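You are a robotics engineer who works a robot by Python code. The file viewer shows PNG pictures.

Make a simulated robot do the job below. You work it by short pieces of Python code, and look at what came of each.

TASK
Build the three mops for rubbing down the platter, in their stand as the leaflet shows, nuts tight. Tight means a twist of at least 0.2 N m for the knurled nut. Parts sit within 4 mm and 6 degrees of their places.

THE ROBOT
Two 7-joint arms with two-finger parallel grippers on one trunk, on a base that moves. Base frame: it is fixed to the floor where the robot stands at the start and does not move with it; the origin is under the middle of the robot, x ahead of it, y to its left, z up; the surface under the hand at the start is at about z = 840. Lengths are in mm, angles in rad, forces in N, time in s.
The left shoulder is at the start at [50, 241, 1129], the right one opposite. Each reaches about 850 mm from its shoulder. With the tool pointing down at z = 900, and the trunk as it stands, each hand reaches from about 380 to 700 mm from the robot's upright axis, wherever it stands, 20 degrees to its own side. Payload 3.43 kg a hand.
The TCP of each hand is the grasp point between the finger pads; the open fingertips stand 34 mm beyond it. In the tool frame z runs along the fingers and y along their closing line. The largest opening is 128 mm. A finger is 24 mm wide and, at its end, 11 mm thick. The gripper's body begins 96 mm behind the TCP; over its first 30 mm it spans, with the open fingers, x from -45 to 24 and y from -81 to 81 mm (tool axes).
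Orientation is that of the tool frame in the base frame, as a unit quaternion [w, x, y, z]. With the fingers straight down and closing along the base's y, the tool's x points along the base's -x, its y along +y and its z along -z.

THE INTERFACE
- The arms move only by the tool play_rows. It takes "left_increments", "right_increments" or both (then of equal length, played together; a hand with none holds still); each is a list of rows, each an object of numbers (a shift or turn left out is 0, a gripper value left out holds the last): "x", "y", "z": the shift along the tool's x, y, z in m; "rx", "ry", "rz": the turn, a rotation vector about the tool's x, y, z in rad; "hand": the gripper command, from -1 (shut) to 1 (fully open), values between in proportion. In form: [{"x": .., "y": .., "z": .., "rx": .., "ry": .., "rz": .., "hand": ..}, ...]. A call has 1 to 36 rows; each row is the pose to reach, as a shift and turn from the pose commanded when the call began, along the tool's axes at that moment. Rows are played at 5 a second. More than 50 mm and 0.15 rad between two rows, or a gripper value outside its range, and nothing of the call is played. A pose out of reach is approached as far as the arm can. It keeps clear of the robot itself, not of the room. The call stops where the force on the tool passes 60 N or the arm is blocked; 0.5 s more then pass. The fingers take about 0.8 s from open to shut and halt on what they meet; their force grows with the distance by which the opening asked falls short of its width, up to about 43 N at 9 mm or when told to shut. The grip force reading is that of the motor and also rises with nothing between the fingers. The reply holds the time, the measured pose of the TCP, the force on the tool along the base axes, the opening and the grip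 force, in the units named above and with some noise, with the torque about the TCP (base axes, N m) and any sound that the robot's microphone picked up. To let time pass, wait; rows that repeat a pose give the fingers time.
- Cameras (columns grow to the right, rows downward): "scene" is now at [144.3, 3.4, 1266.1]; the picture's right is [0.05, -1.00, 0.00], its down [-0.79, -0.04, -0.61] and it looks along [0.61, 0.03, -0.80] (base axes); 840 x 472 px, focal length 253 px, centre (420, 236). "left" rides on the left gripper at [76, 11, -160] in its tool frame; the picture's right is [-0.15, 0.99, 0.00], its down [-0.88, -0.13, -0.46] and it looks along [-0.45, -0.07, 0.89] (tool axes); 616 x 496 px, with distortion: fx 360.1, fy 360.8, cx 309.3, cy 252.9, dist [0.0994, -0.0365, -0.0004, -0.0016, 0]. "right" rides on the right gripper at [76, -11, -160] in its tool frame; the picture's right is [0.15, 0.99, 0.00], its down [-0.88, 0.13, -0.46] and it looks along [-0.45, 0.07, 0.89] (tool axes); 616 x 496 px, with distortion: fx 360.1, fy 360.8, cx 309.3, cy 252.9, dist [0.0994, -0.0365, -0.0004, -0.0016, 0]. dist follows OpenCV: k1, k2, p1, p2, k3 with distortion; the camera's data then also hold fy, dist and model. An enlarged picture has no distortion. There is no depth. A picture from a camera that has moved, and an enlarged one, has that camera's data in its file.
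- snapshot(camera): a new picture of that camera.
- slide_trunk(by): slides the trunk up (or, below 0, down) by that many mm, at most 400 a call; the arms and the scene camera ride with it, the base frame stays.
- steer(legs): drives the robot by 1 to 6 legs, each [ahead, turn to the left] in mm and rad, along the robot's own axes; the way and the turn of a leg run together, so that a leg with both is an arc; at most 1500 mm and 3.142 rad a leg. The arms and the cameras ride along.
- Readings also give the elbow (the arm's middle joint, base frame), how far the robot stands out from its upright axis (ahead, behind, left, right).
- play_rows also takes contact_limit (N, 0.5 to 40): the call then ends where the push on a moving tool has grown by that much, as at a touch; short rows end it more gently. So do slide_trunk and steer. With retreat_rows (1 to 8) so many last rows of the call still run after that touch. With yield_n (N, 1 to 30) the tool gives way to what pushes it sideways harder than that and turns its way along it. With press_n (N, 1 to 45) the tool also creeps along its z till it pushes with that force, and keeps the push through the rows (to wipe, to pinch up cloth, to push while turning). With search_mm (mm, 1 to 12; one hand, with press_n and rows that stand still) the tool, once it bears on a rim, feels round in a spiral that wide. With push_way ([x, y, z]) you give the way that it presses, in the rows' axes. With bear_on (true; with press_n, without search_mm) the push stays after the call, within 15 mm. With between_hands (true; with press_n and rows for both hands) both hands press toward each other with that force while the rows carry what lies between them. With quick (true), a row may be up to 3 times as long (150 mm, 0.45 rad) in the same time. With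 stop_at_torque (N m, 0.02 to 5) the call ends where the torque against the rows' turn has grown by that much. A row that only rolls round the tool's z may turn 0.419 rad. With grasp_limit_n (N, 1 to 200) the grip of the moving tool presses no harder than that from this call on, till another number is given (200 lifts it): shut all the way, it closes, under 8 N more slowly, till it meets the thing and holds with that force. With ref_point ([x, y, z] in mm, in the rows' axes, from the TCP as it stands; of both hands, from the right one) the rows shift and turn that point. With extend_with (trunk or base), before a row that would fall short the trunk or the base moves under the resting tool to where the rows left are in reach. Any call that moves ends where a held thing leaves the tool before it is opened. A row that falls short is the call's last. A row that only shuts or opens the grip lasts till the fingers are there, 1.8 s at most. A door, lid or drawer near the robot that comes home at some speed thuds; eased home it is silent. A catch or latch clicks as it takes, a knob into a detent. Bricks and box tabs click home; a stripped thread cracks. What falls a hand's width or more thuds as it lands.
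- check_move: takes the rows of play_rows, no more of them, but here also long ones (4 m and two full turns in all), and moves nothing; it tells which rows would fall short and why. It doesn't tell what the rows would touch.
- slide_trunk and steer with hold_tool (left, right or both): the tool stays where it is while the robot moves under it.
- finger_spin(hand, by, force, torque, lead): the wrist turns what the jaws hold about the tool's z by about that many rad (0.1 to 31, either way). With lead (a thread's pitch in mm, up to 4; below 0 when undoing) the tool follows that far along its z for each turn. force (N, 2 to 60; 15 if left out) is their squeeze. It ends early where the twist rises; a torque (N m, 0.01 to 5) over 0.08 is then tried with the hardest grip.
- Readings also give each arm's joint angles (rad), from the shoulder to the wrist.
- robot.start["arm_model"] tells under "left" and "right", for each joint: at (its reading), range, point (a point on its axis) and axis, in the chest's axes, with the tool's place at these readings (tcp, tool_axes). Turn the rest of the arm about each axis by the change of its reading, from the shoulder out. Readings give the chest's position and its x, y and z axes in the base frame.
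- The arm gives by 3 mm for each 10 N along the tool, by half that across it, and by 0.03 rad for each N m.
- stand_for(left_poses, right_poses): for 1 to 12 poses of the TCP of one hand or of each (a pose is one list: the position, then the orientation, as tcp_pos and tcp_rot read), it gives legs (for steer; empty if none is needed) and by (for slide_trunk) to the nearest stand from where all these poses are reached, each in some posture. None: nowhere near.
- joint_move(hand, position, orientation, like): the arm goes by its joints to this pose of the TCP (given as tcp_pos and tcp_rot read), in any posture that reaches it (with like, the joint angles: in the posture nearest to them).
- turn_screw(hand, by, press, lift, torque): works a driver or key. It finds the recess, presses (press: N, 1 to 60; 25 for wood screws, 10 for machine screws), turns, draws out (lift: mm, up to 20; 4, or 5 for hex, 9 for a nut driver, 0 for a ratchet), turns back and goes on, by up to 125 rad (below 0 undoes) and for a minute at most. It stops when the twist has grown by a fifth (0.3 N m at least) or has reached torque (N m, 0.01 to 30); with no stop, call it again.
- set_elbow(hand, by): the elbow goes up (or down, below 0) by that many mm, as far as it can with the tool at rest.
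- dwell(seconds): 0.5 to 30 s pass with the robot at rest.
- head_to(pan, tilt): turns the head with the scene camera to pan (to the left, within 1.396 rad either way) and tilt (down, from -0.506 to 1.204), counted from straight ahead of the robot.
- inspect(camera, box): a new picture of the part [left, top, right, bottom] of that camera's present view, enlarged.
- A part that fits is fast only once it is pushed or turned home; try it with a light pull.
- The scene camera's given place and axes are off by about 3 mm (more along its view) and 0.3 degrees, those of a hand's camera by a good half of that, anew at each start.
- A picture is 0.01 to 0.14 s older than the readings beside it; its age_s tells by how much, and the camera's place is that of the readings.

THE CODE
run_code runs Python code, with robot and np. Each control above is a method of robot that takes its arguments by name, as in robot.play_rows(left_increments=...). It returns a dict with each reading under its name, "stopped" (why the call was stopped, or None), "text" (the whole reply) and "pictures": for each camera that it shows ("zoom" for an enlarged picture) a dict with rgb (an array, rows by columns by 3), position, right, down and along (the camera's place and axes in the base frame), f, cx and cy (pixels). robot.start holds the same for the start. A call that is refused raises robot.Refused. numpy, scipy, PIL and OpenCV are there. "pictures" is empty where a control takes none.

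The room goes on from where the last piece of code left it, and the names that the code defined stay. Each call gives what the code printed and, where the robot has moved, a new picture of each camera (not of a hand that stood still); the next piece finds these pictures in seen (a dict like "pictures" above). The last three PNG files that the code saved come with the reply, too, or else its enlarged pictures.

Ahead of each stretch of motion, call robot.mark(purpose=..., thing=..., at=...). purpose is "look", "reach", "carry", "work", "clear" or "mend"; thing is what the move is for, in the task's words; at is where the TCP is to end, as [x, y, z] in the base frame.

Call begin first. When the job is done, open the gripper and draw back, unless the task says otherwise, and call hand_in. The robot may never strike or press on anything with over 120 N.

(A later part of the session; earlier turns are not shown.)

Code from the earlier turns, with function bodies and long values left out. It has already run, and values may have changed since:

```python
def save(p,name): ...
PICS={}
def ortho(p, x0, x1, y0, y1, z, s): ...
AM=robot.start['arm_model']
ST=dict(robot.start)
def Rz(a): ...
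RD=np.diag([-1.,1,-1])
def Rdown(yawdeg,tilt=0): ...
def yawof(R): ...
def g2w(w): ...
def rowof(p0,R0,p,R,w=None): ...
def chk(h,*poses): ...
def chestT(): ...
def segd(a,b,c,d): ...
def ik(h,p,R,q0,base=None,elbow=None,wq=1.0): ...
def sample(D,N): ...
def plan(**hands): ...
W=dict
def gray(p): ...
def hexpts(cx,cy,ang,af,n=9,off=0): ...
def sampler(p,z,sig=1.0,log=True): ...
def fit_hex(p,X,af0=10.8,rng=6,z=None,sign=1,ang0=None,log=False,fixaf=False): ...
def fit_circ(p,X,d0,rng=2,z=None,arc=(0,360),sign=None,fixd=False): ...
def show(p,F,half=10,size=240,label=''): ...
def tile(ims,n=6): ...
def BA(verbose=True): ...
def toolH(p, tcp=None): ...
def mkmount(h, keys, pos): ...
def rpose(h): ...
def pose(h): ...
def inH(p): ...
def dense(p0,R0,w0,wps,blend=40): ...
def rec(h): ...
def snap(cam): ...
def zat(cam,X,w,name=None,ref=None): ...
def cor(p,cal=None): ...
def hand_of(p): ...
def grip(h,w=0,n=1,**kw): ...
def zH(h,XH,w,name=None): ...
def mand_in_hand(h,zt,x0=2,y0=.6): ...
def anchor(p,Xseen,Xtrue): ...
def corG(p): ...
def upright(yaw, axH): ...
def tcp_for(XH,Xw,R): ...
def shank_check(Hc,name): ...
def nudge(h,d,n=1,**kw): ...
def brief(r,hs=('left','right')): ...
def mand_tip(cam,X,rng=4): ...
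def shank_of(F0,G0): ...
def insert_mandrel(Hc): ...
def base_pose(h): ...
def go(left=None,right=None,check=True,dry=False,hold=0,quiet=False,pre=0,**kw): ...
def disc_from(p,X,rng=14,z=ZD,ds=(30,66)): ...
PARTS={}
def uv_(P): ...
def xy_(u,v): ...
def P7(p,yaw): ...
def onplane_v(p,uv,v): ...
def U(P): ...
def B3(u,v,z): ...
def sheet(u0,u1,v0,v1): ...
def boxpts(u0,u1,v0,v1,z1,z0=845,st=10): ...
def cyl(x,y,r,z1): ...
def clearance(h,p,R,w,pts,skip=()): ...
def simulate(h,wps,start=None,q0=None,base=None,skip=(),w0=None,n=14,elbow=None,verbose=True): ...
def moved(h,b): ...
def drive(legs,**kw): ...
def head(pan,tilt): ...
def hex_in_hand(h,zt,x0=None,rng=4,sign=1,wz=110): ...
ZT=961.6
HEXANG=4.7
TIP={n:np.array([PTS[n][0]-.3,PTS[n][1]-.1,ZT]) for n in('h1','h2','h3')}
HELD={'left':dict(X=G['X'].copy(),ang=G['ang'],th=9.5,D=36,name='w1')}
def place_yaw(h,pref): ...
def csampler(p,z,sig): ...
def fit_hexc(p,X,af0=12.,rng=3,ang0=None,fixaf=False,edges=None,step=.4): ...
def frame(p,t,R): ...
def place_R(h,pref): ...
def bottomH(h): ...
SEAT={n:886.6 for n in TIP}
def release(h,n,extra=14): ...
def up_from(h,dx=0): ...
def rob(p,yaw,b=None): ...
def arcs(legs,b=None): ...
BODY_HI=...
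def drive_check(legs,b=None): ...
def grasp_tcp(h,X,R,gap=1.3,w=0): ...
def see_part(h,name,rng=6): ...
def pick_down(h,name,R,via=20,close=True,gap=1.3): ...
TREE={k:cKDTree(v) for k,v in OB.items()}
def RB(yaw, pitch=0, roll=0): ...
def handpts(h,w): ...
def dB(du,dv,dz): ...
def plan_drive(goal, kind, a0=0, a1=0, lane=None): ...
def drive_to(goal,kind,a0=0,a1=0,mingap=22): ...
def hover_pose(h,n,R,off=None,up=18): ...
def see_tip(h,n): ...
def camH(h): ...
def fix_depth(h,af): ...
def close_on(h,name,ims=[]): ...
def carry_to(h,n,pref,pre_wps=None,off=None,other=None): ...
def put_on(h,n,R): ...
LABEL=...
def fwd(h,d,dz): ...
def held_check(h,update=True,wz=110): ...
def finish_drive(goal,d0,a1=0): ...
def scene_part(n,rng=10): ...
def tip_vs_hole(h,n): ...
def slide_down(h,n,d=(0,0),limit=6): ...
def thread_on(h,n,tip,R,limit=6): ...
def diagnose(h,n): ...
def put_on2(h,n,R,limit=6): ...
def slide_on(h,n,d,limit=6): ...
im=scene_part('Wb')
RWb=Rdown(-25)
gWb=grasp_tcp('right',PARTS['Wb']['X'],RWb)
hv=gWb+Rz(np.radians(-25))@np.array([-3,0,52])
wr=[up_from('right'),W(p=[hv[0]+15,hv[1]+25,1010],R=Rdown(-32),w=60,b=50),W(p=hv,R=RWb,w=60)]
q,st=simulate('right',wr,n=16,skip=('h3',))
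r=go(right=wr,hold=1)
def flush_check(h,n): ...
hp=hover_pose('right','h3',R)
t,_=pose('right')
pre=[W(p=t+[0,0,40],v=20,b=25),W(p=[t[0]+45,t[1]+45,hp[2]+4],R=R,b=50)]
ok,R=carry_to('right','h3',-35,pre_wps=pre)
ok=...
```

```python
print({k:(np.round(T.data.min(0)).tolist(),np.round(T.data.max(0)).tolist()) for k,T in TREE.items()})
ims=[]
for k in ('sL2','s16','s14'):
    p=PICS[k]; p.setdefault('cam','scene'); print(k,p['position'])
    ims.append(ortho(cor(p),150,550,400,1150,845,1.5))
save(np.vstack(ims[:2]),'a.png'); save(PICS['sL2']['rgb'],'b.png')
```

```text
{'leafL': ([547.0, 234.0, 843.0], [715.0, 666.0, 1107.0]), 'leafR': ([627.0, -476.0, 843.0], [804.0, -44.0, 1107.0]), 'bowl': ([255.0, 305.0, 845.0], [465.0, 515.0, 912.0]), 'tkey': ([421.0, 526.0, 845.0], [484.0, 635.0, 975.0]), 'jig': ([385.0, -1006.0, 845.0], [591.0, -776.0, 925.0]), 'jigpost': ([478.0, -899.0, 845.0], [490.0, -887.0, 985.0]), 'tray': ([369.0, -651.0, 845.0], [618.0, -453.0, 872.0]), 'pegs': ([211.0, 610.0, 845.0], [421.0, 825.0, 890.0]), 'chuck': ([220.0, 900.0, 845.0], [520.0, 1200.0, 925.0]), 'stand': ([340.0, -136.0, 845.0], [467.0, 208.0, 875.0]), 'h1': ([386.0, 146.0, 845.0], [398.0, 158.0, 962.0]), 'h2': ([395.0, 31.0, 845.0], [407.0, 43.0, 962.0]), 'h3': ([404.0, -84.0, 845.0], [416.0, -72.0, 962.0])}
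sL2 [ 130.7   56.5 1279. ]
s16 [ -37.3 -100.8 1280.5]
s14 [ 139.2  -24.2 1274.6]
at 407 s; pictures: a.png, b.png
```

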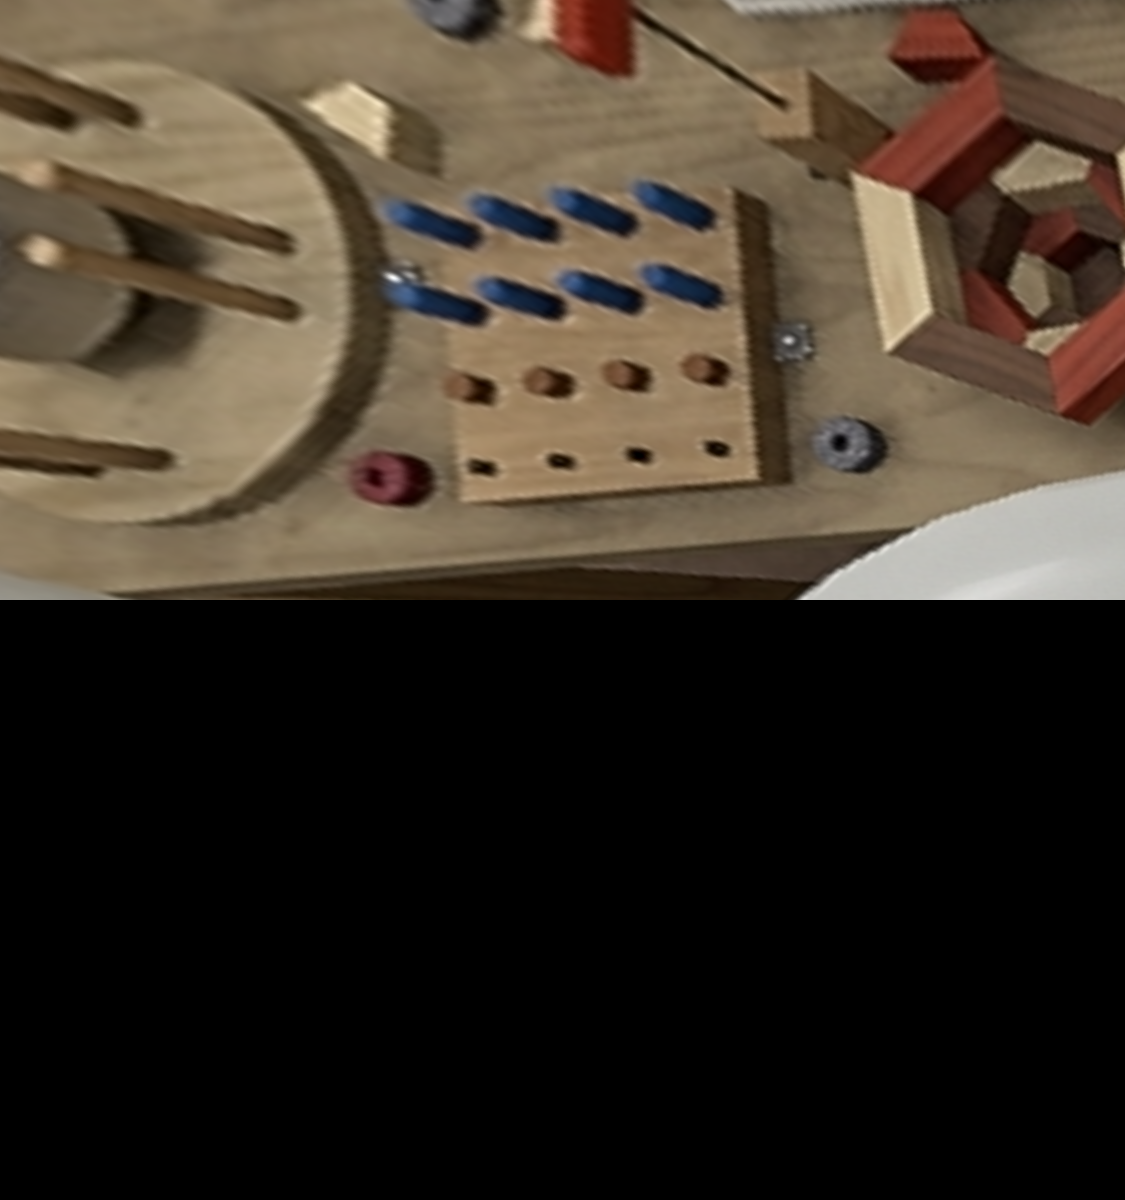

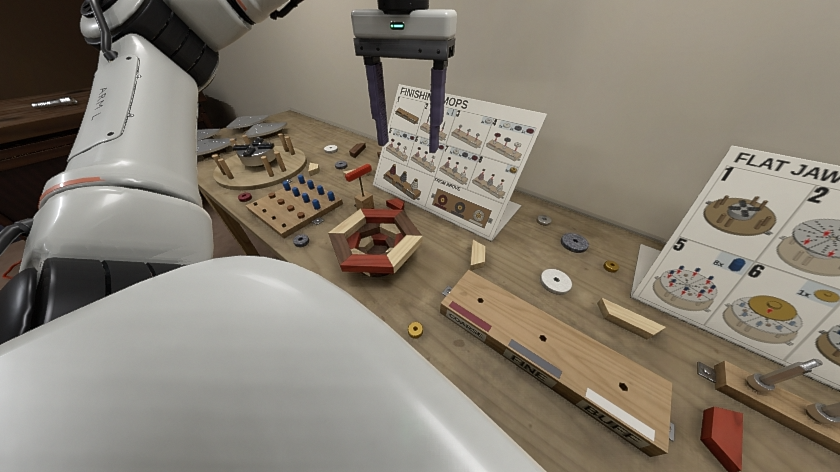

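```python
cz=ST['chest position'][2]
def test_stand(b,yG=65,yR=75,tl=([370,330,1060],50),tr=([350,-220,1060],-20)):
    b=(*b,cz); print('--- base',np.round(b,2),uv_(b[:2]).round())
    for h,n,y,T in (('right','Gd',yG,tr),('left','Rd',yR,tl)):
        R=Rdown(y); g=grasp_tcp(h,PARTS[n]['X'],R); st=rob(*T,b=b)
        q0,_=simulate(h,[W(p=rob(*T)[0],R=rob(*T)[1])],n=6,verbose=False)
        simulate(h,[W(p=g+[0,0,130],R=R,b=50),W(p=g+[0,0,52]),W(p=g)],start=st,q0=q0,base=b,w0=60,n=12)
for u,v,a in ((-35,300,1.15),(-35,270,1.1),(-35,300,1.3),(-20,260,1.25)):
    test_stand((*xy_(u,v),a))
print(BODY_HI)
```

```text
--- base [ -58.95  296.23    1.15 1133.1 ] [-35. 300.]
right ikerr 0.0 margin 0.14 q [ 1.53  0.8  -1.59  2.08 -1.63  1.54 -1.85] elb [ 466.  367. 1122.] {'bowl': (48, 'hand', [253.0, 579.0, 875.0]), 'pegs': (7, 'hand', [253.0, 579.0, 875.0])}
left ikerr 38.9 margin 0.04 q [ 1.54 -0.36 -1.7   0.13 -1.46  1.45 -2.49] elb [ -27.  647. 1122.] {'pegs': (39, 'hand', [231.0, 878.0, 875.0]), 'chuck': (45, 'hand', [231.0, 878.0, 929.0])}
--- base [ -56.54  266.32    1.1  1133.1 ] [-35. 270.]
right ikerr 0.0 margin 0.14 q [ 1.53  0.65 -1.6   1.91 -1.62  1.53 -1.92] elb [ 452.  353. 1123.] {'bowl': (48, 'hand', [253.0, 579.0, 875.0]), 'pegs': (7, 'hand', [253.0, 579.0, 875.0])}
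left ikerr 44.0 margin 0.09 q [ 1.54 -0.27 -1.7   0.13 -1.46  1.44 -2.53] elb [ -24.  634. 1122.] {'pegs': (39, 'hand', [231.0, 878.0, 875.0]), 'chuck': (45, 'hand', [231.0, 878.0, 927.0])}
--- base [ -58.95  296.23    1.3  1133.1 ] [-35. 300.]
right ikerr 0.0 margin 0.14 q [ 1.52  1.03 -1.59  2.22 -1.63  1.53 -1.78] elb [ 480.  382. 1123.] {'bowl': (48, 'hand', [253.0, 579.0, 875.0]), 'pegs': (7, 'hand', [253.0, 579.0, 875.0])}
left ikerr 67.6 margin 0.03 q [ 1.53 -0.37 -1.57  0.35 -1.61  1.4  -2.41] elb [ -76.  645. 1121.] {'pegs': (39, 'hand', [231.0, 878.0, 875.0]), 'chuck': (45, 'hand', [231.0, 878.0, 875.0])}
--- base [ -40.79  257.56    1.25 1133.1 ] [-20. 260.]
right ikerr 0.0 margin 0.14 q [ 1.53  0.81 -1.6   2.04 -1.62  1.53 -1.8 ] elb [ 476.  378. 1123.] {'bowl': (48, 'hand', [253.0, 579.0, 875.0]), 'pegs': (7, 'hand', [253.0, 579.0, 875.0])}
left ikerr 67.4 margin 0.03 q [ 1.53 -0.37 -1.59  0.16 -1.58  1.4  -2.55] elb [ -41.  607. 1122.] {'pegs': (39, 'hand', [231.0, 878.0, 875.0]), 'chuck': (45, 'hand', [231.0, 878.0, 932.0])}
[[ 120. -175.]
 [  60. -190.]
 [-100. -195.]
 [-200. -195.]
 [-280. -150.]
 [-280.    0.]
 [ 140.    0.]
 [ 120.  175.]
 [  60.  190.]
 [-100.  195.]
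 [-200.  195.]
 [-280.  150.]
 [-280.    0.]
 [ 140.    0.]]
at 407 s; pictures: none, as the robot has not moved
```

```python
for u,v,a in ((-45,380,1.0),(-50,400,1.0),(-45,360,0.9),(-45,340,0.8),(-60,420,1.05)):
    test_stand((*xy_(u,v),a),yG=75,yR=80)
```

```text
--- base [ -75.33  375.17    1.   1133.1 ] [-45. 380.]
right ikerr 0.0 margin 0.14 q [ 1.5   0.83 -1.57  2.21 -1.64  1.55 -2.07] elb [ 457.  357. 1117.] {'bowl': (52, 'hand', [253.0, 579.0, 875.0]), 'pegs': (12, 'hand', [253.0, 579.0, 907.0])}
left ikerr 0.1 margin 0.09 q [ 1.58 -0.05 -1.7   0.72 -1.47  1.49 -1.98] elb [ -55.  788. 1132.] {'pegs': (43, 'hand', [232.0, 878.0, 875.0]), 'chuck': (41, 'hand', [232.0, 878.0, 875.0])}
--- base [ -81.92  394.7     1.   1133.1 ] [-50. 400.]
right ikerr 0.0 margin 0.14 q [ 1.49  0.9  -1.57  2.27 -1.65  1.56 -2.08] elb [ 454.  355. 1117.] {'bowl': (52, 'hand', [253.0, 579.0, 875.0]), 'pegs': (12, 'hand', [253.0, 579.0, 907.0])}
left ikerr 0.0 margin 0.09 q [ 1.58 -0.06 -1.7   0.77 -1.47  1.49 -1.92] elb [ -60.  806. 1134.] {'pegs': (43, 'hand', [232.0, 878.0, 875.0]), 'chuck': (41, 'hand', [232.0, 878.0, 875.0])}
--- base [ -73.73  355.23    0.9  1133.1 ] [-45. 360.]
right ikerr 0.0 margin 0.14 q [ 1.51  0.64 -1.58  2.05 -1.63  1.55 -2.14] elb [ 440.  343. 1118.] {'bowl': (52, 'hand', [253.0, 579.0, 875.0]), 'pegs': (12, 'hand', [253.0, 579.0, 910.0])}
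left ikerr 0.0 margin 0.09 q [ 1.58  0.14 -1.69  0.86 -1.48  1.49 -1.93] elb [ -59.  802. 1134.] {'pegs': (43, 'hand', [232.0, 878.0, 875.0]), 'chuck': (41, 'hand', [232.0, 878.0, 875.0])}
--- base [ -72.12  335.3     0.8  1133.1 ] [-45. 340.]
right ikerr 0.0 margin 0.14 q [ 1.53  0.45 -1.59  1.87 -1.62  1.54 -2.23] elb [ 420.  328. 1120.] {'bowl': (52, 'hand', [253.0, 579.0, 875.0]), 'pegs': (12, 'hand', [253.0, 579.0, 913.0])}
left ikerr 0.0 margin 0.09 q [ 1.59  0.33 -1.69  0.98 -1.49  1.48 -1.9 ] elb [ -61.  811. 1135.] {'pegs': (43, 'hand', [232.0, 878.0, 875.0]), 'chuck': (41, 'hand', [232.0, 878.0, 875.0])}
--- base [ -93.49  413.84    1.05 1133.1 ] [-60. 420.]
right ikerr 0.0 margin 0.14 q [ 1.48  1.07 -1.56  2.37 -1.65  1.55 -2.1 ] elb [ 450.  352. 1118.] {'bowl': (52, 'hand', [253.0, 579.0, 875.0]), 'pegs': (12, 'hand', [253.0, 579.0, 905.0])}
left ikerr 0.1 margin 0.09 q [ 1.58 -0.21 -1.71  0.64 -1.46  1.49 -1.96] elb [ -57.  796. 1132.] {'pegs': (43, 'hand', [232.0, 878.0, 875.0]), 'chuck': (41, 'hand', [232.0, 878.0, 875.0])}
at 407 s; pictures: none, as the robot has not moved
```

```python
goal=(*xy_(-40,340),0.85)
pT,RT=rob([400,-110,1060],15)
wr=[up_from('right'),W(p=pT,R=RT,w=56)]
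simulate('right',wr,n=10,skip=('h3',))
legs=plan_drive(goal,1,0,50); print(legs); drive_check(legs)
robot.mark(purpose='clear',thing='white 36 mm disc',at=pT.round().tolist())
release('right','h3',18)
r=go(right=wr)
print(SEAT)
if r and not r['stopped']:
    robot.mark(purpose='reach',thing=LABEL['Gd'],at=[253,580,875])
    r=drive_to(goal,1,0,50)
```

```text
right ikerr 0.0 margin 0.16 q [ 1.83  0.55 -1.35  1.82 -1.26  1.85 -2.06] elb [ 161. -489. 1207.] {}
[[0.0, 2.023], [322.3, 0.0], [50.0, -0.878]]
end -67 336 0.85 uv [-40. 340.] edge gap 62 leg gap 121
right [ 319.1 -252.3 1060.5] yaw -1.72 z [-0.0014, 0.0005] w 55.8 gf 0.2 F [0.5, -0.5, 0.1] T [-0.03, 0.01, 0.03] q [1.939, 0.565, -1.487, 1.819, -1.192, 1.759, -2.103] elb [148.7, -489.2, 1230.1]
t 409.9 base [-30.2, -29.1, -0.295] chest z 1133.2 stopped None []
  err [-1.44 -1.66  0.5 ] [0.5 1.4 3.2]
{'h1': 934.1, 'h2': 934.1, 'h3': 946.6}
[[0.0, 2.023], [322.3, 0.0], [50.0, -0.878]]
end -67 336 0.85 uv [-40. 340.] edge gap 62 leg gap 121
[[322.9, -0.037], [50.0, -0.878]]
end -67 336 0.85 uv [-40. 340.] edge gap 54 leg gap 121
left [ -71.6  821.  1060.6] yaw 99.10 z [-0.0009, 0.0031] w 60.3 gf 0.1 F [0.7, 0.7, 0.0] T [0.03, 0.01, 0.0] q [2.014, 1.206, -1.536, 1.981, -1.237, 1.913, -1.428] elb [-353.0, 794.0, 1188.0]
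right [ 279.5  552.3 1060.2] yaw 63.77 z [0.0005, -0.0025] w 55.8 gf 0.0 F [-0.4, 0.5, -0.6] T [0.01, -0.02, 0.03] q [1.937, 0.565, -1.485, 1.822, -1.194, 1.759, -2.1] elb [424.8, 295.6, 1234.1]
t 419.5 base [-68.6, 326.5, 0.853] chest z 1132.0 stopped None []
stands out [446.0, 280.0, 587.0, 449.0]
at 419 s; pictures: scene, right, left
```

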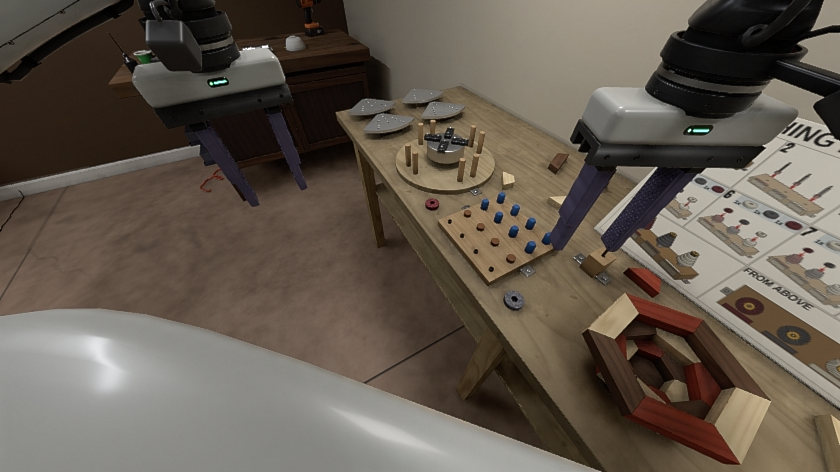

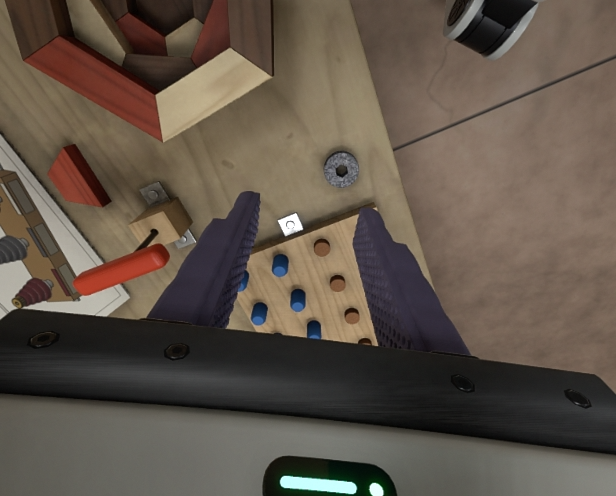

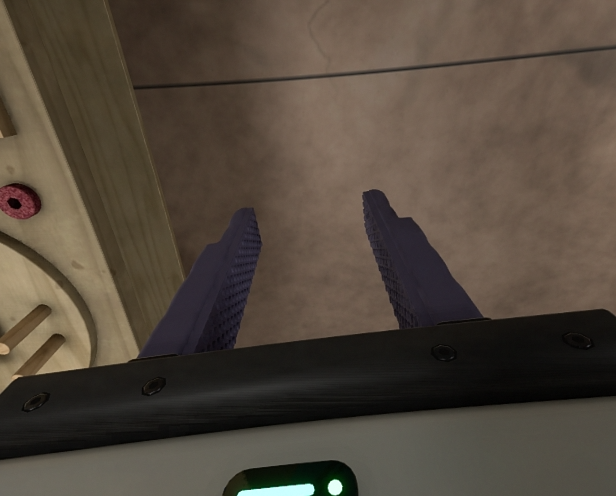

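```python
ims=[scene_part('Gd'),scene_part('Rd')]; save(tile(ims),'a.png')
RGd=Rdown(78); RRd=Rdown(80)
gGd=grasp_tcp('right',PARTS['Gd']['X'],RGd); gRd=grasp_tcp('left',PARTS['Rd']['X'],RRd)
hG=gGd+Rz(np.radians(78))@np.array([-3,0,52]); hR=gRd+Rz(np.radians(80))@np.array([-3,0,52])
wr=[W(p=hG+[3,-3,50],R=RGd,w=60,b=40),W(p=hG)]; wl=[W(p=hR+[-30,-8,70],R=RRd,w=60,b=60),W(p=hR)]
for h,w,g in (('right',wr,gGd),('left',wl,gRd)):
    q,st=simulate(h,w,n=14); simulate(h,[W(p=g)],start=st,q0=q,n=4,w0=60)
go(left=wl,right=wr,dry=True)
t,R=pose('left'); print(robot.check_move(left_increments=[rowof(t,R,hR,RRd,60),rowof(t,R,gRd,RRd,60)])['text'])
```

```text
Gd {'X': array([252.84, 578.61, 851.7 ]), 'ang': 22.359837166409534, 'af': 11.88357369970829, 'sc': 6.146353308363904} [298.43 556.47]
Rd {'X': array([230.51, 881.34, 851.7 ]), 'ang': -17.281096741494082, 'af': 11.863657382941355, 'sc': 4.389782298513655} [300.45 860.01]
right ikerr 0.0 margin 0.24 q [ 1.71  0.5  -1.62  1.9  -1.45  1.54 -2.25] elb [ 427.  330. 1169.] {'bowl': (51, 'hand', [253.0, 575.0, 927.0]), 'pegs': (18, 'hand', [253.0, 575.0, 927.0])}
right ikerr 0.0 margin 0.47 q [ 1.62  0.49 -1.69  1.89 -1.56  1.46 -2.25] elb [ 427.  334. 1144.] {'bowl': (51, 'hand', [253.0, 576.0, 910.0]), 'pegs': (15, 'hand', [253.0, 577.0, 875.0])}
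left ikerr 0.0 margin 0.09 q [ 1.66  0.23 -1.66  0.85 -1.46  1.58 -1.98] elb [ -56.  787. 1158.] {'pegs': (43, 'hand', [231.0, 876.0, 927.0]), 'chuck': (43, 'hand', [231.0, 876.0, 927.0])}
left ikerr 0.0 margin 0.43 q [ 1.58  0.23 -1.68  0.83 -1.49  1.49 -1.99] elb [ -54.  787. 1132.] {'pegs': (43, 'hand', [231.0, 878.0, 892.0]), 'chuck': (40, 'hand', [231.0, 879.0, 875.0])}
CHECK 11 rows: every row is in reach
every row is in reach
at 419 s; pictures: scene, a.png
```

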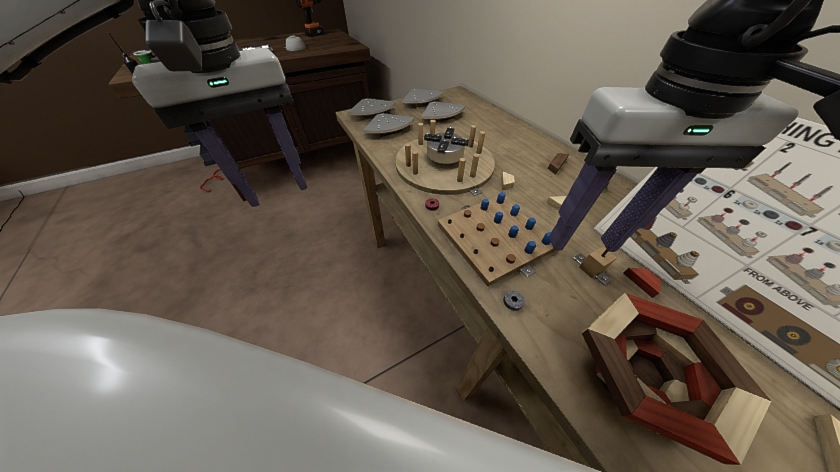

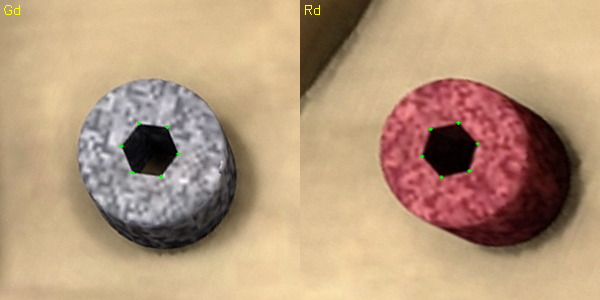

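```python
robot.mark(purpose='reach',thing=LABEL['Gd'],at=gGd.round().tolist())
r=go(left=wl,right=wr,hold=1)
if r and not r['stopped']: ok=pick_down('right','Gd',RGd); print(ok)
```

```text
left [231.2 875.9 925.5] yaw 79.89 z [-0.0025, 0.0012] w 60.3 gf 0.0 F [0.5, -0.4, 0.4] T [0.04, 0.0, -0.01] q [1.649, 0.239, -1.641, 0.862, -1.482, 1.585, -1.977] elb [-54.6, 787.5, 1157.9]
right [250.9 575.3 926.8] yaw 78.06 z [0.0001, -0.0009] w 59.6 gf 0.1 F [-0.9, -0.3, 0.3] T [0.0, 0.02, 0.0] q [1.696, 0.49, -1.621, 1.908, -1.463, 1.543, -2.241] elb [429.5, 330.0, 1168.8]
t 422.1 base [-68.5, 326.5, 0.851] chest z 1134.5 stopped None []
  err [ 0.25 -0.25 -1.5 ] [ 1.2  2.5 -1.9]
  err [-1.79  0.75 -0.2 ] [-0.9 -0.1  1.1]
see Gd [249.01 578.83 851.7 ] d [-3.83  0.22] ang 22.5 af 11.93 sc 8.1
right [250.2 576.7 875.5] yaw 77.95 z [-0.0003, -0.0014] w 59.6 gf 0.1 F [0.5, -0.6, 0.2] T [0.0, 0.0, -0.05] q [1.606, 0.476, -1.688, 1.901, -1.574, 1.466, -2.231] elb [426.9, 337.7, 1143.2]
t 423.4 base [-68.5, 326.5, 0.851] chest z 1134.5 stopped None []
  err [ 0.71 -1.01  0.5 ] [-1.4  0.3 -0.9]
see Gd [249.91 578.29 851.7 ] d [ 0.9  -0.54] ang 22.5 af 12.02 sc 8.0
in hand [  1.53   0.62 -23.8 ] overlap 10.2
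width 34.4 gf 28.9 F [-1.1, -0.1, 0.5]
held Gd moved [0.12 0.2 ] ang 0.2 af 12.04 sc 7.6 bottom-top [-0.04 -0.42] sc 2.4
True
at 425 s; pictures: scene, right, left, a.png
```

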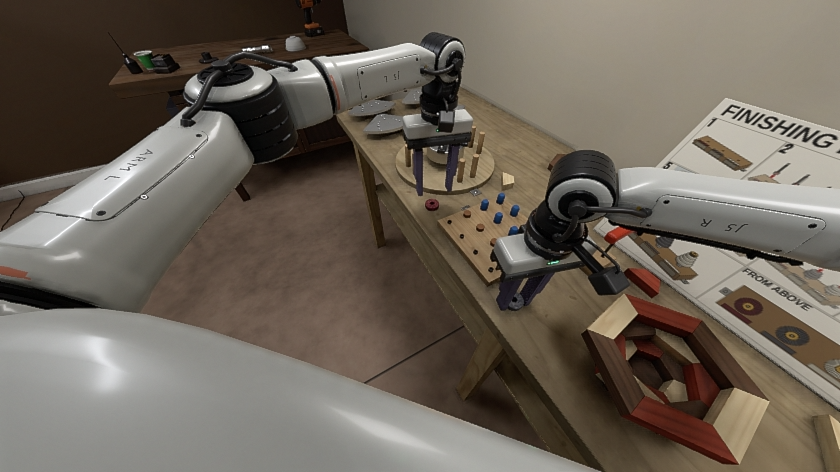

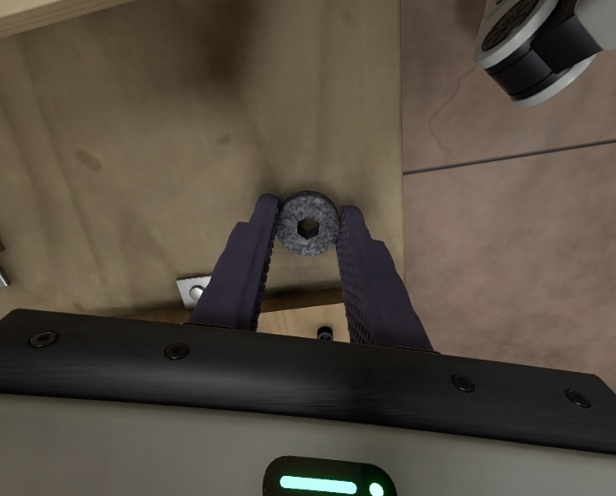

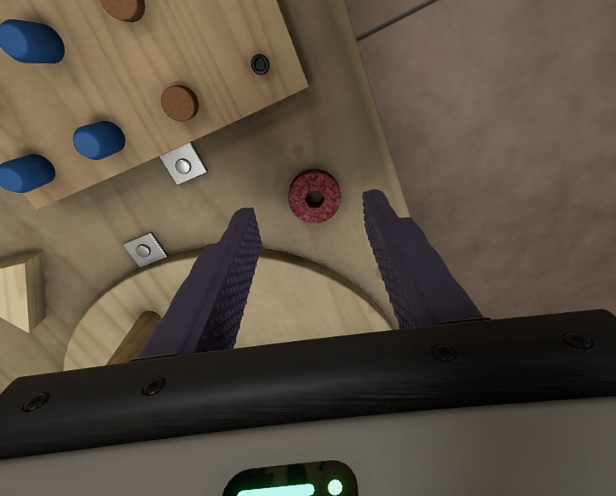

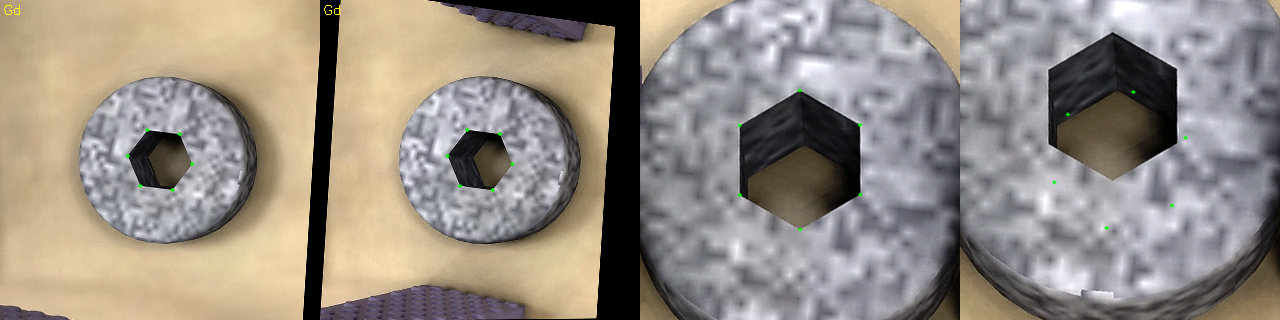

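```python
robot.mark(purpose='reach',thing=LABEL['Rd'],at=gRd.round().tolist())
ok=pick_down('left','Rd',RRd); print(ok)
print([yawof(place_R('left',p)) for p in (-20,40)],[yawof(place_R('right',p)) for p in (-60,0)])
```

```text
see Rd [227.85 880.67 851.7 ] d [-2.66 -0.67] ang -18.2 af 11.97 sc 6.5
left [228.4 879.4 874.1] yaw 79.96 z [-0.0021, -0.0003] w 60.3 gf 0.1 F [0.0, -0.6, -0.1] T [-0.01, -0.02, -0.01] q [1.566, 0.244, -1.663, 0.862, -1.515, 1.499, -1.981] elb [-55.7, 787.2, 1129.6]
t 426.7 base [-68.5, 326.5, 0.851] chest z 1134.5 stopped None []
  err [-0.41  0.97 -0.9 ] [-0.3  2.1 -0.8]
see Rd [226.73 881.82 851.7 ] d [-1.12  1.15] ang -18.4 af 12.00 sc 6.1
in hand [  2.1    2.02 -22.4 ] overlap 11.6
width 34.6 gf 28.4 F [-0.2, -0.5, -0.7]
held Rd moved [-0.   -0.06] ang 0.3 af 12.02 sc 5.8 bottom-top [ 0.7  -1.32] sc 2.8
True
[np.float64(-17.264995605659156), np.float64(42.735004394340834)] [np.float64(-60.09621343264386), np.float64(-0.0962134326438688)]
at 428 s; pictures: scene, left, a.png
```

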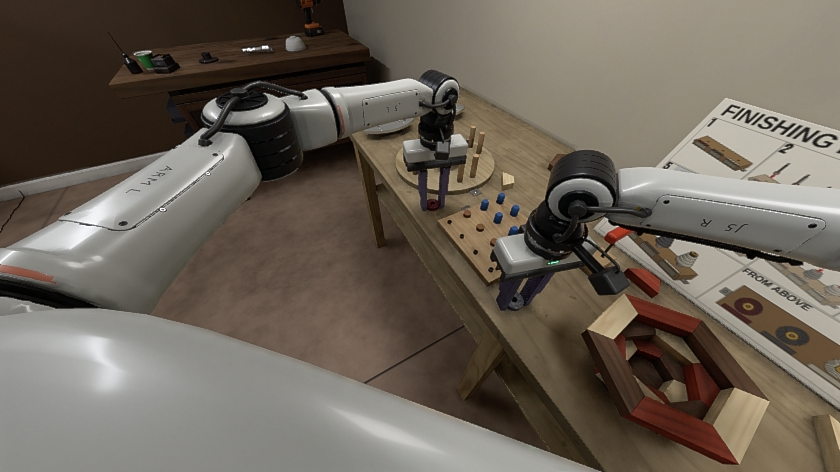

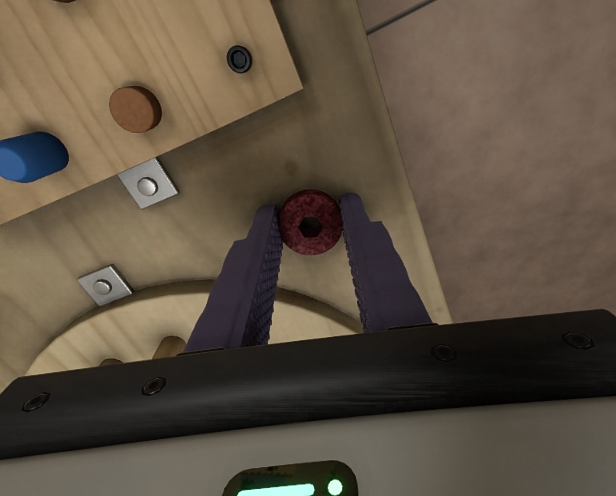

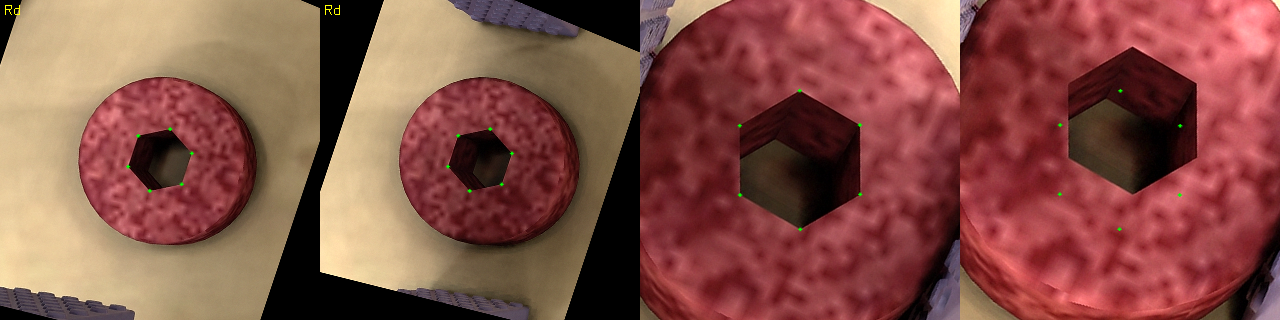

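```python
print(np.round(AM['left']['range'],2).tolist())
NUT={'Na':np.array([279,211,851.]),'Nb':np.array([684,-6,851.]),'Nc':np.array([357,-709,851.])}
qn={'left':np.array([1.7,.7,-1.6,1.7,-1.5,1.6,-1.5]),'right':np.array([1.7,.5,-1.6,1.7,-1.5,1.6,-1.5])}
def feas(h,p,b,yaw=None):
    if yaw is None: yaw=np.degrees(b[2])+(30 if h=='left' else -30)
    q,e,pts,m=ik(h,p,Rdown(yaw),qn[h],base=b,wq=1.5)
    return q,e,m
import time; t0=time.time()
T={'h1':[*TIP['h1'][:2],975],'h2':[*TIP['h2'][:2],975],'h3':[*TIP['h3'][:2],975],**{k:[*v[:2],875] for k,v in NUT.items()}}
for u,v,a in [(-25,0,-.2),(-25,0,0),(-25,0,.2),(-60,-60,0),(-60,-60,.15),(-25,-80,0),(-25,-80,.2),(-10,-150,-.3),(-10,-150,-.15),(-10,-200,-.3)]:
    b=(*xy_(u,v),a,1134); s=''
    for h in ('left','right'):
        s+=' | '+h[0]+':'
        for k,p in T.items():
            if (h,k) in (('left','Nc'),): continue
            q,e,m=feas(h,p,b)
            if e<3: s+=' %s(%.2f,%.2f)'%(k,q[1],q[3])
    print(u,v,a,s)
print(time.time()-t0)
```

```text
[[-1.15, 2.97], [-0.4, 2.57], [-2.57, 2.57], [0.03, 2.51], [-2.86, 2.86], [-2.01, 2.01], [-3.0, 3.0]]
-25 0 -0.2  | l: h1(1.00,2.11) h2(0.62,1.90) h3(0.25,1.57) | r: h2(-0.16,1.26) h3(0.17,1.51)
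-25 0 0  | l: h1(0.71,1.91) h2(0.35,1.70) h3(-0.03,1.33) Na(1.05,2.41) | r: h1(-0.28,1.08) h2(0.10,1.49) h3(0.45,1.73)
-25 0 0.2  | l: h1(0.42,1.70) h2(0.08,1.47) h3(-0.30,1.07) Na(0.77,2.23) | r: h1(-0.00,1.34) h2(0.37,1.71) h3(0.73,1.94) Na(-0.23,1.43)
-60 -60 0  | l: h1(0.83,1.83) h2(0.50,1.68) h3(0.14,1.40) Na(1.23,2.30) | r: h2(-0.14,1.13) h3(0.23,1.47) Nc(1.37,1.09)
-60 -60 0.15  | l: h1(0.60,1.66) h2(0.28,1.51) h3(-0.07,1.20) Na(0.99,2.16) | r: h1(-0.35,0.77) h2(0.08,1.34) h3(0.44,1.65)
-25 -80 0  | l: h1(0.95,1.98) h2(0.60,1.86) h3(0.23,1.60) Na(1.37,2.42) | r: h2(-0.16,1.23) h3(0.21,1.58) Nc(1.52,1.33)
-25 -80 0.2  | l: h1(0.64,1.78) h2(0.32,1.65) h3(-0.03,1.37) Na(1.04,2.24) | r: h1(-0.30,0.94) h2(0.11,1.47) h3(0.48,1.80)
-10 -150 -0.3  | l: h1(1.69,2.27) h2(1.30,2.28) h3(0.88,2.13) Nb(0.61,0.89) | r: h3(-0.37,1.11) Nc(1.08,1.40)
-10 -150 -0.15  | l: h1(1.42,2.17) h2(1.06,2.15) h3(0.67,1.98) Na(1.95,2.48) Nb(0.23,0.46) | r: h3(-0.19,1.28) Nc(1.35,1.55)
-10 -200 -0.3  | l: h1(1.82,2.21) h2(1.48,2.30) h3(1.06,2.21) Na(2.38,2.43) Nb(0.73,0.96) | r: Nc(1.08,1.58)
12.228654861450195
at 428 s; pictures: none, as the robot has not moved
```

```python
goal=(*xy_(-18,-85),0.10); b=(*goal,1134)
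for h,k,y in (('left','h1',42.7),('right','h2',0),('left','Na',40),('right','Nc',-50),('right','h3',-30)):
    q,e,m=feas(h,T[k],b,y); print(h,k,q,round(e,1),round(m,2))
tl,_=pose('left'); tr,_=pose('right')
pL,RL=rob([420,260,1060],38); pR,RR=rob([410,-90,1060],-4)
wl=[W(p=tl+[-2,-3,60],v=24,b=35),W(p=pL,R=RL)]; wr=[W(p=tr+[-2,-2,60],v=24,b=35),W(p=pR,R=RR)]
simulate('left',wl); simulate('right',wr)
legs=plan_drive(goal,-1,-60,0); print(legs); drive_check(legs)
go(left=wl,right=wr,dry=True)
```

```text
left h1 [ 1.76  0.82 -1.56  1.91 -1.39  1.67 -1.39] 0.0 0.34
right h2 [ 1.74 -0.03 -1.52  1.37 -1.42  1.64 -1.63] 0.0 0.36
left Na [ 1.6   1.24 -1.69  2.36 -1.63  1.5  -1.42] 0.0 0.16
right Nc [ 1.62  1.72 -1.68  1.43 -1.57  1.5  -2.46] 0.0 0.5
right h3 [ 1.76  0.33 -1.55  1.71 -1.38  1.63 -1.14] 0.0 0.38
left ikerr 0.0 margin 0.15 q [ 1.94  0.94 -1.51  1.83 -1.26  1.85 -1.54] elb [-274.  820. 1207.] {'pegs': (51, 'hand', [213.0, 873.0, 939.0]), 'chuck': (45, 'hand', [228.0, 880.0, 874.0])}
right ikerr 0.0 margin 0.26 q [ 1.94  0.49 -1.5   1.75 -1.21  1.74 -1.77] elb [ 415.  319. 1237.] {'pegs': (19, 'hand', [250.0, 577.0, 876.0])}
[[-60.0, 0.92], [-363.9, 0.0], [0.0, -1.671]]
end -11 -86 0.1 uv [-18. -85.] edge gap 42 leg gap 91
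CHECK 11 rows: every row is in reach
at 428 s; pictures: scene
```

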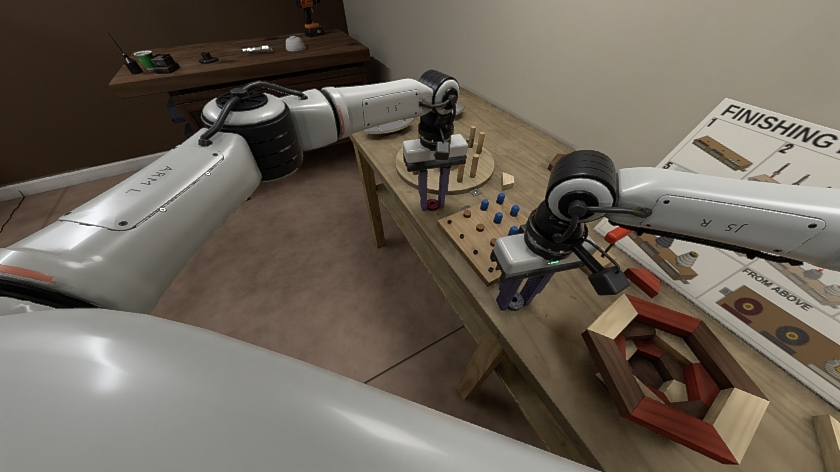

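```python
robot.mark(purpose='carry',thing='grey and red 36 mm discs to their mandrels',at=[391,152,970])
r=go(left=wl,right=wr)
if r and not r['stopped']:
    r=drive_to((*xy_(-22,-80),0.10),-1,-60,0)
    if not r['stopped']: head(0.12,0.9)
for h in ('left','right'):
    F,Bm,ims_=held_check(h); save(tile(ims_),h[0]+'.png')
```

```text
left [  11.9  812.8 1060.2] yaw 86.92 z [-0.001, 0.0062] w 34.6 gf 28.2 F [-0.5, -0.6, -0.2] T [0.01, -0.02, 0.01] q [1.93, 0.944, -1.504, 1.838, -1.267, 1.855, -1.529] elb [-275.2, 817.9, 1207.5]
right [ 267.8  575.3 1058. ] yaw 45.00 z [0.0032, 0.0006] w 34.4 gf 28.7 F [0.7, 0.3, 0.1] T [-0.04, 0.01, 0.0] q [1.932, 0.487, -1.503, 1.752, -1.211, 1.742, -1.768] elb [418.2, 321.1, 1238.1]
t 430.7 base [-68.5, 326.5, 0.851] chest z 1135.4 stopped None []
  err [-0.97 -0.92  0.2 ] [6.2 1.  2.8]
  err [-1.66 -0.16 -2.  ] [ 0.6 -3.2  4.2]
[[-60.0, 0.911], [-358.6, 0.0], [0.0, -1.662]]
end -15 -82 0.1 uv [-22. -80.] edge gap 48 leg gap 98
[[-362.7, -0.027], [0.0, -1.647]]
end -16 -81 0.1 uv [-22. -80.] edge gap 51 leg gap 100
left [ 370.   225.6 1059.8] yaw 44.53 z [0.0017, 0.0023] w 34.6 gf 28.7 F [0.6, -0.2, 0.5] T [0.0, 0.02, 0.01] q [1.929, 0.944, -1.503, 1.84, -1.269, 1.855, -1.529] elb [162.7, 421.2, 1206.8]
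right [ 400.3 -122.1 1058.3] yaw 2.74 z [-0.0008, 0.004] w 34.4 gf 28.4 F [0.0, 0.0, -0.8] T [-0.04, 0.0, 0.01] q [1.929, 0.492, -1.497, 1.756, -1.21, 1.74, -1.768] elb [340.7, -411.8, 1237.5]
t 439.9 base [-13.7, -78.8, 0.117] chest z 1135.4 stopped None []
stands out [477.0, 280.0, 544.0, 428.0]
held Rd moved [-0.03  0.  ] ang -0.2 af 12.03 sc 6.7 bottom-top [-0.04  0.01] sc 9.3
held Gd moved [-0.04 -0.  ] ang -0.1 af 12.08 sc 7.8 bottom-top [ 0.03 -0.18] sc 10.9
at 441 s; pictures: scene, right, left, l.png, r.png
```

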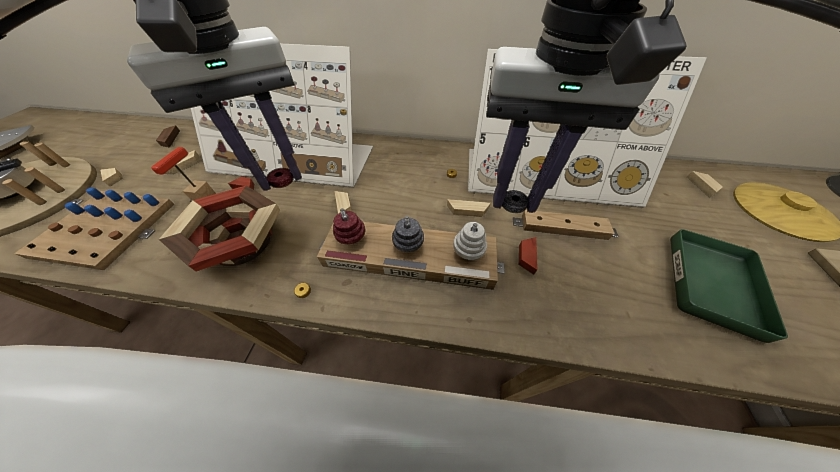

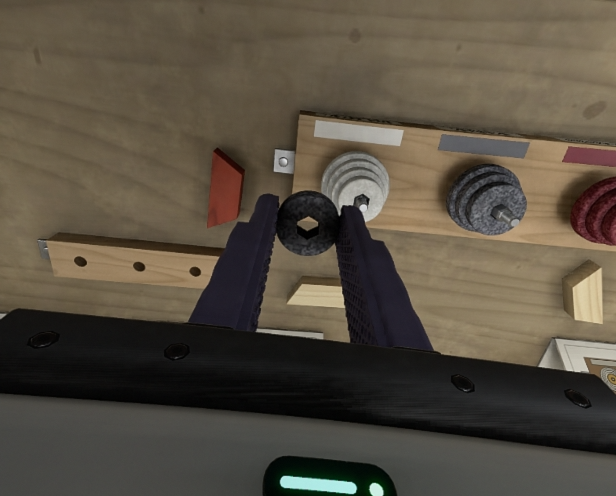

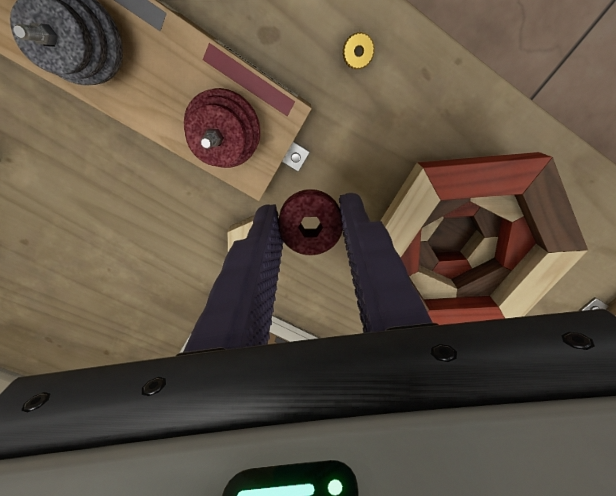

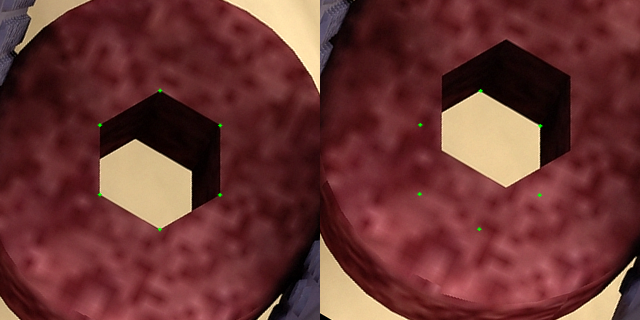

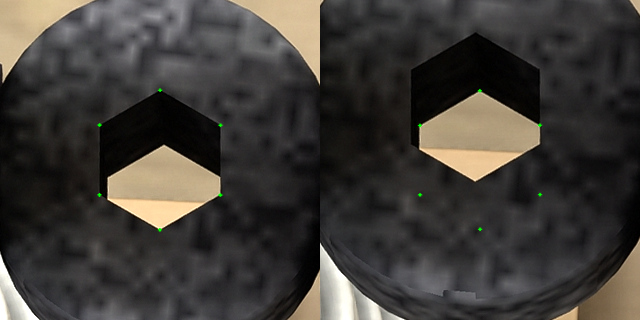

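```python
ok,R=carry_to('left','h1',43,pre_wps=[])
if ok: ok=put_on2('left','h1',R,limit=9)
print(ok)
```

```text
left ikerr 0.0 margin 0.15 q [ 1.83  0.76 -1.55  1.75 -1.34  1.73 -1.49] elb [ 213.  388. 1198.] {'h1': (20, 'hand', [411.0, 169.0, 1015.0])}
left ikerr 0.0 margin 0.27 q [ 1.77  0.77 -1.59  1.88 -1.4   1.64 -1.39] elb [ 214.  391. 1181.] {}
left [ 413.2  167.1 1014.3] yaw 43.17 z [0.0042, 0.0027] w 34.6 gf 28.5 F [0.5, -0.2, -0.5] T [-0.04, 0.01, 0.04] q [1.824, 0.754, -1.539, 1.754, -1.354, 1.737, -1.482] elb [213.2, 387.8, 1196.8]
t 442.4 base [-13.7, -78.8, 0.117] chest z 1135.4 stopped None []
  err [ 1.97 -1.48 -0.2 ] [ 1.7 -6.1  4.7]
held Rd moved [ 0.01 -0.01] ang -0.1 af 12.02 sc 6.7 bottom-top [-0.05  0.03] sc 8.9
tip h1 [390.17 151.69 961.6 ] d [-1.17 -0.21] sc 9.9
top z 962.4 hand [0.21 0.06] sc 10.4 6.2 ang 4.3 scene [0.3  0.14] sc 6.1 3.0 ang 4.3 sol [ 0.15  0.02 -0.18] res 0.00 lean [ 0.58 -0.11]
left [389.9 149.5 971.2] yaw 42.70 z [-0.0045, 0.0021] w 34.6 gf 28.2 F [-0.1, -0.4, 1.3] T [0.04, -0.03, -0.02] q [1.775, 0.77, -1.587, 1.885, -1.389, 1.649, -1.388] elb [213.8, 392.6, 1185.8]
t 446.5 base [-13.7, -78.8, 0.117] chest z 1135.0 stopped stopped in row 5 (left hand): the force on the tool changed by as much as was asked; the commanded pose now lies on the row's line, as far along as the tool got ["stopped in row 5 (left hand): the force on the tool changed by as much as was asked; the commanded pose now lies on the row's line, as far along as the tool got"]
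bottom z 936.3 above seat 2.2
True
at 446 s; pictures: scene, left, a.png, c.png, b.png
```

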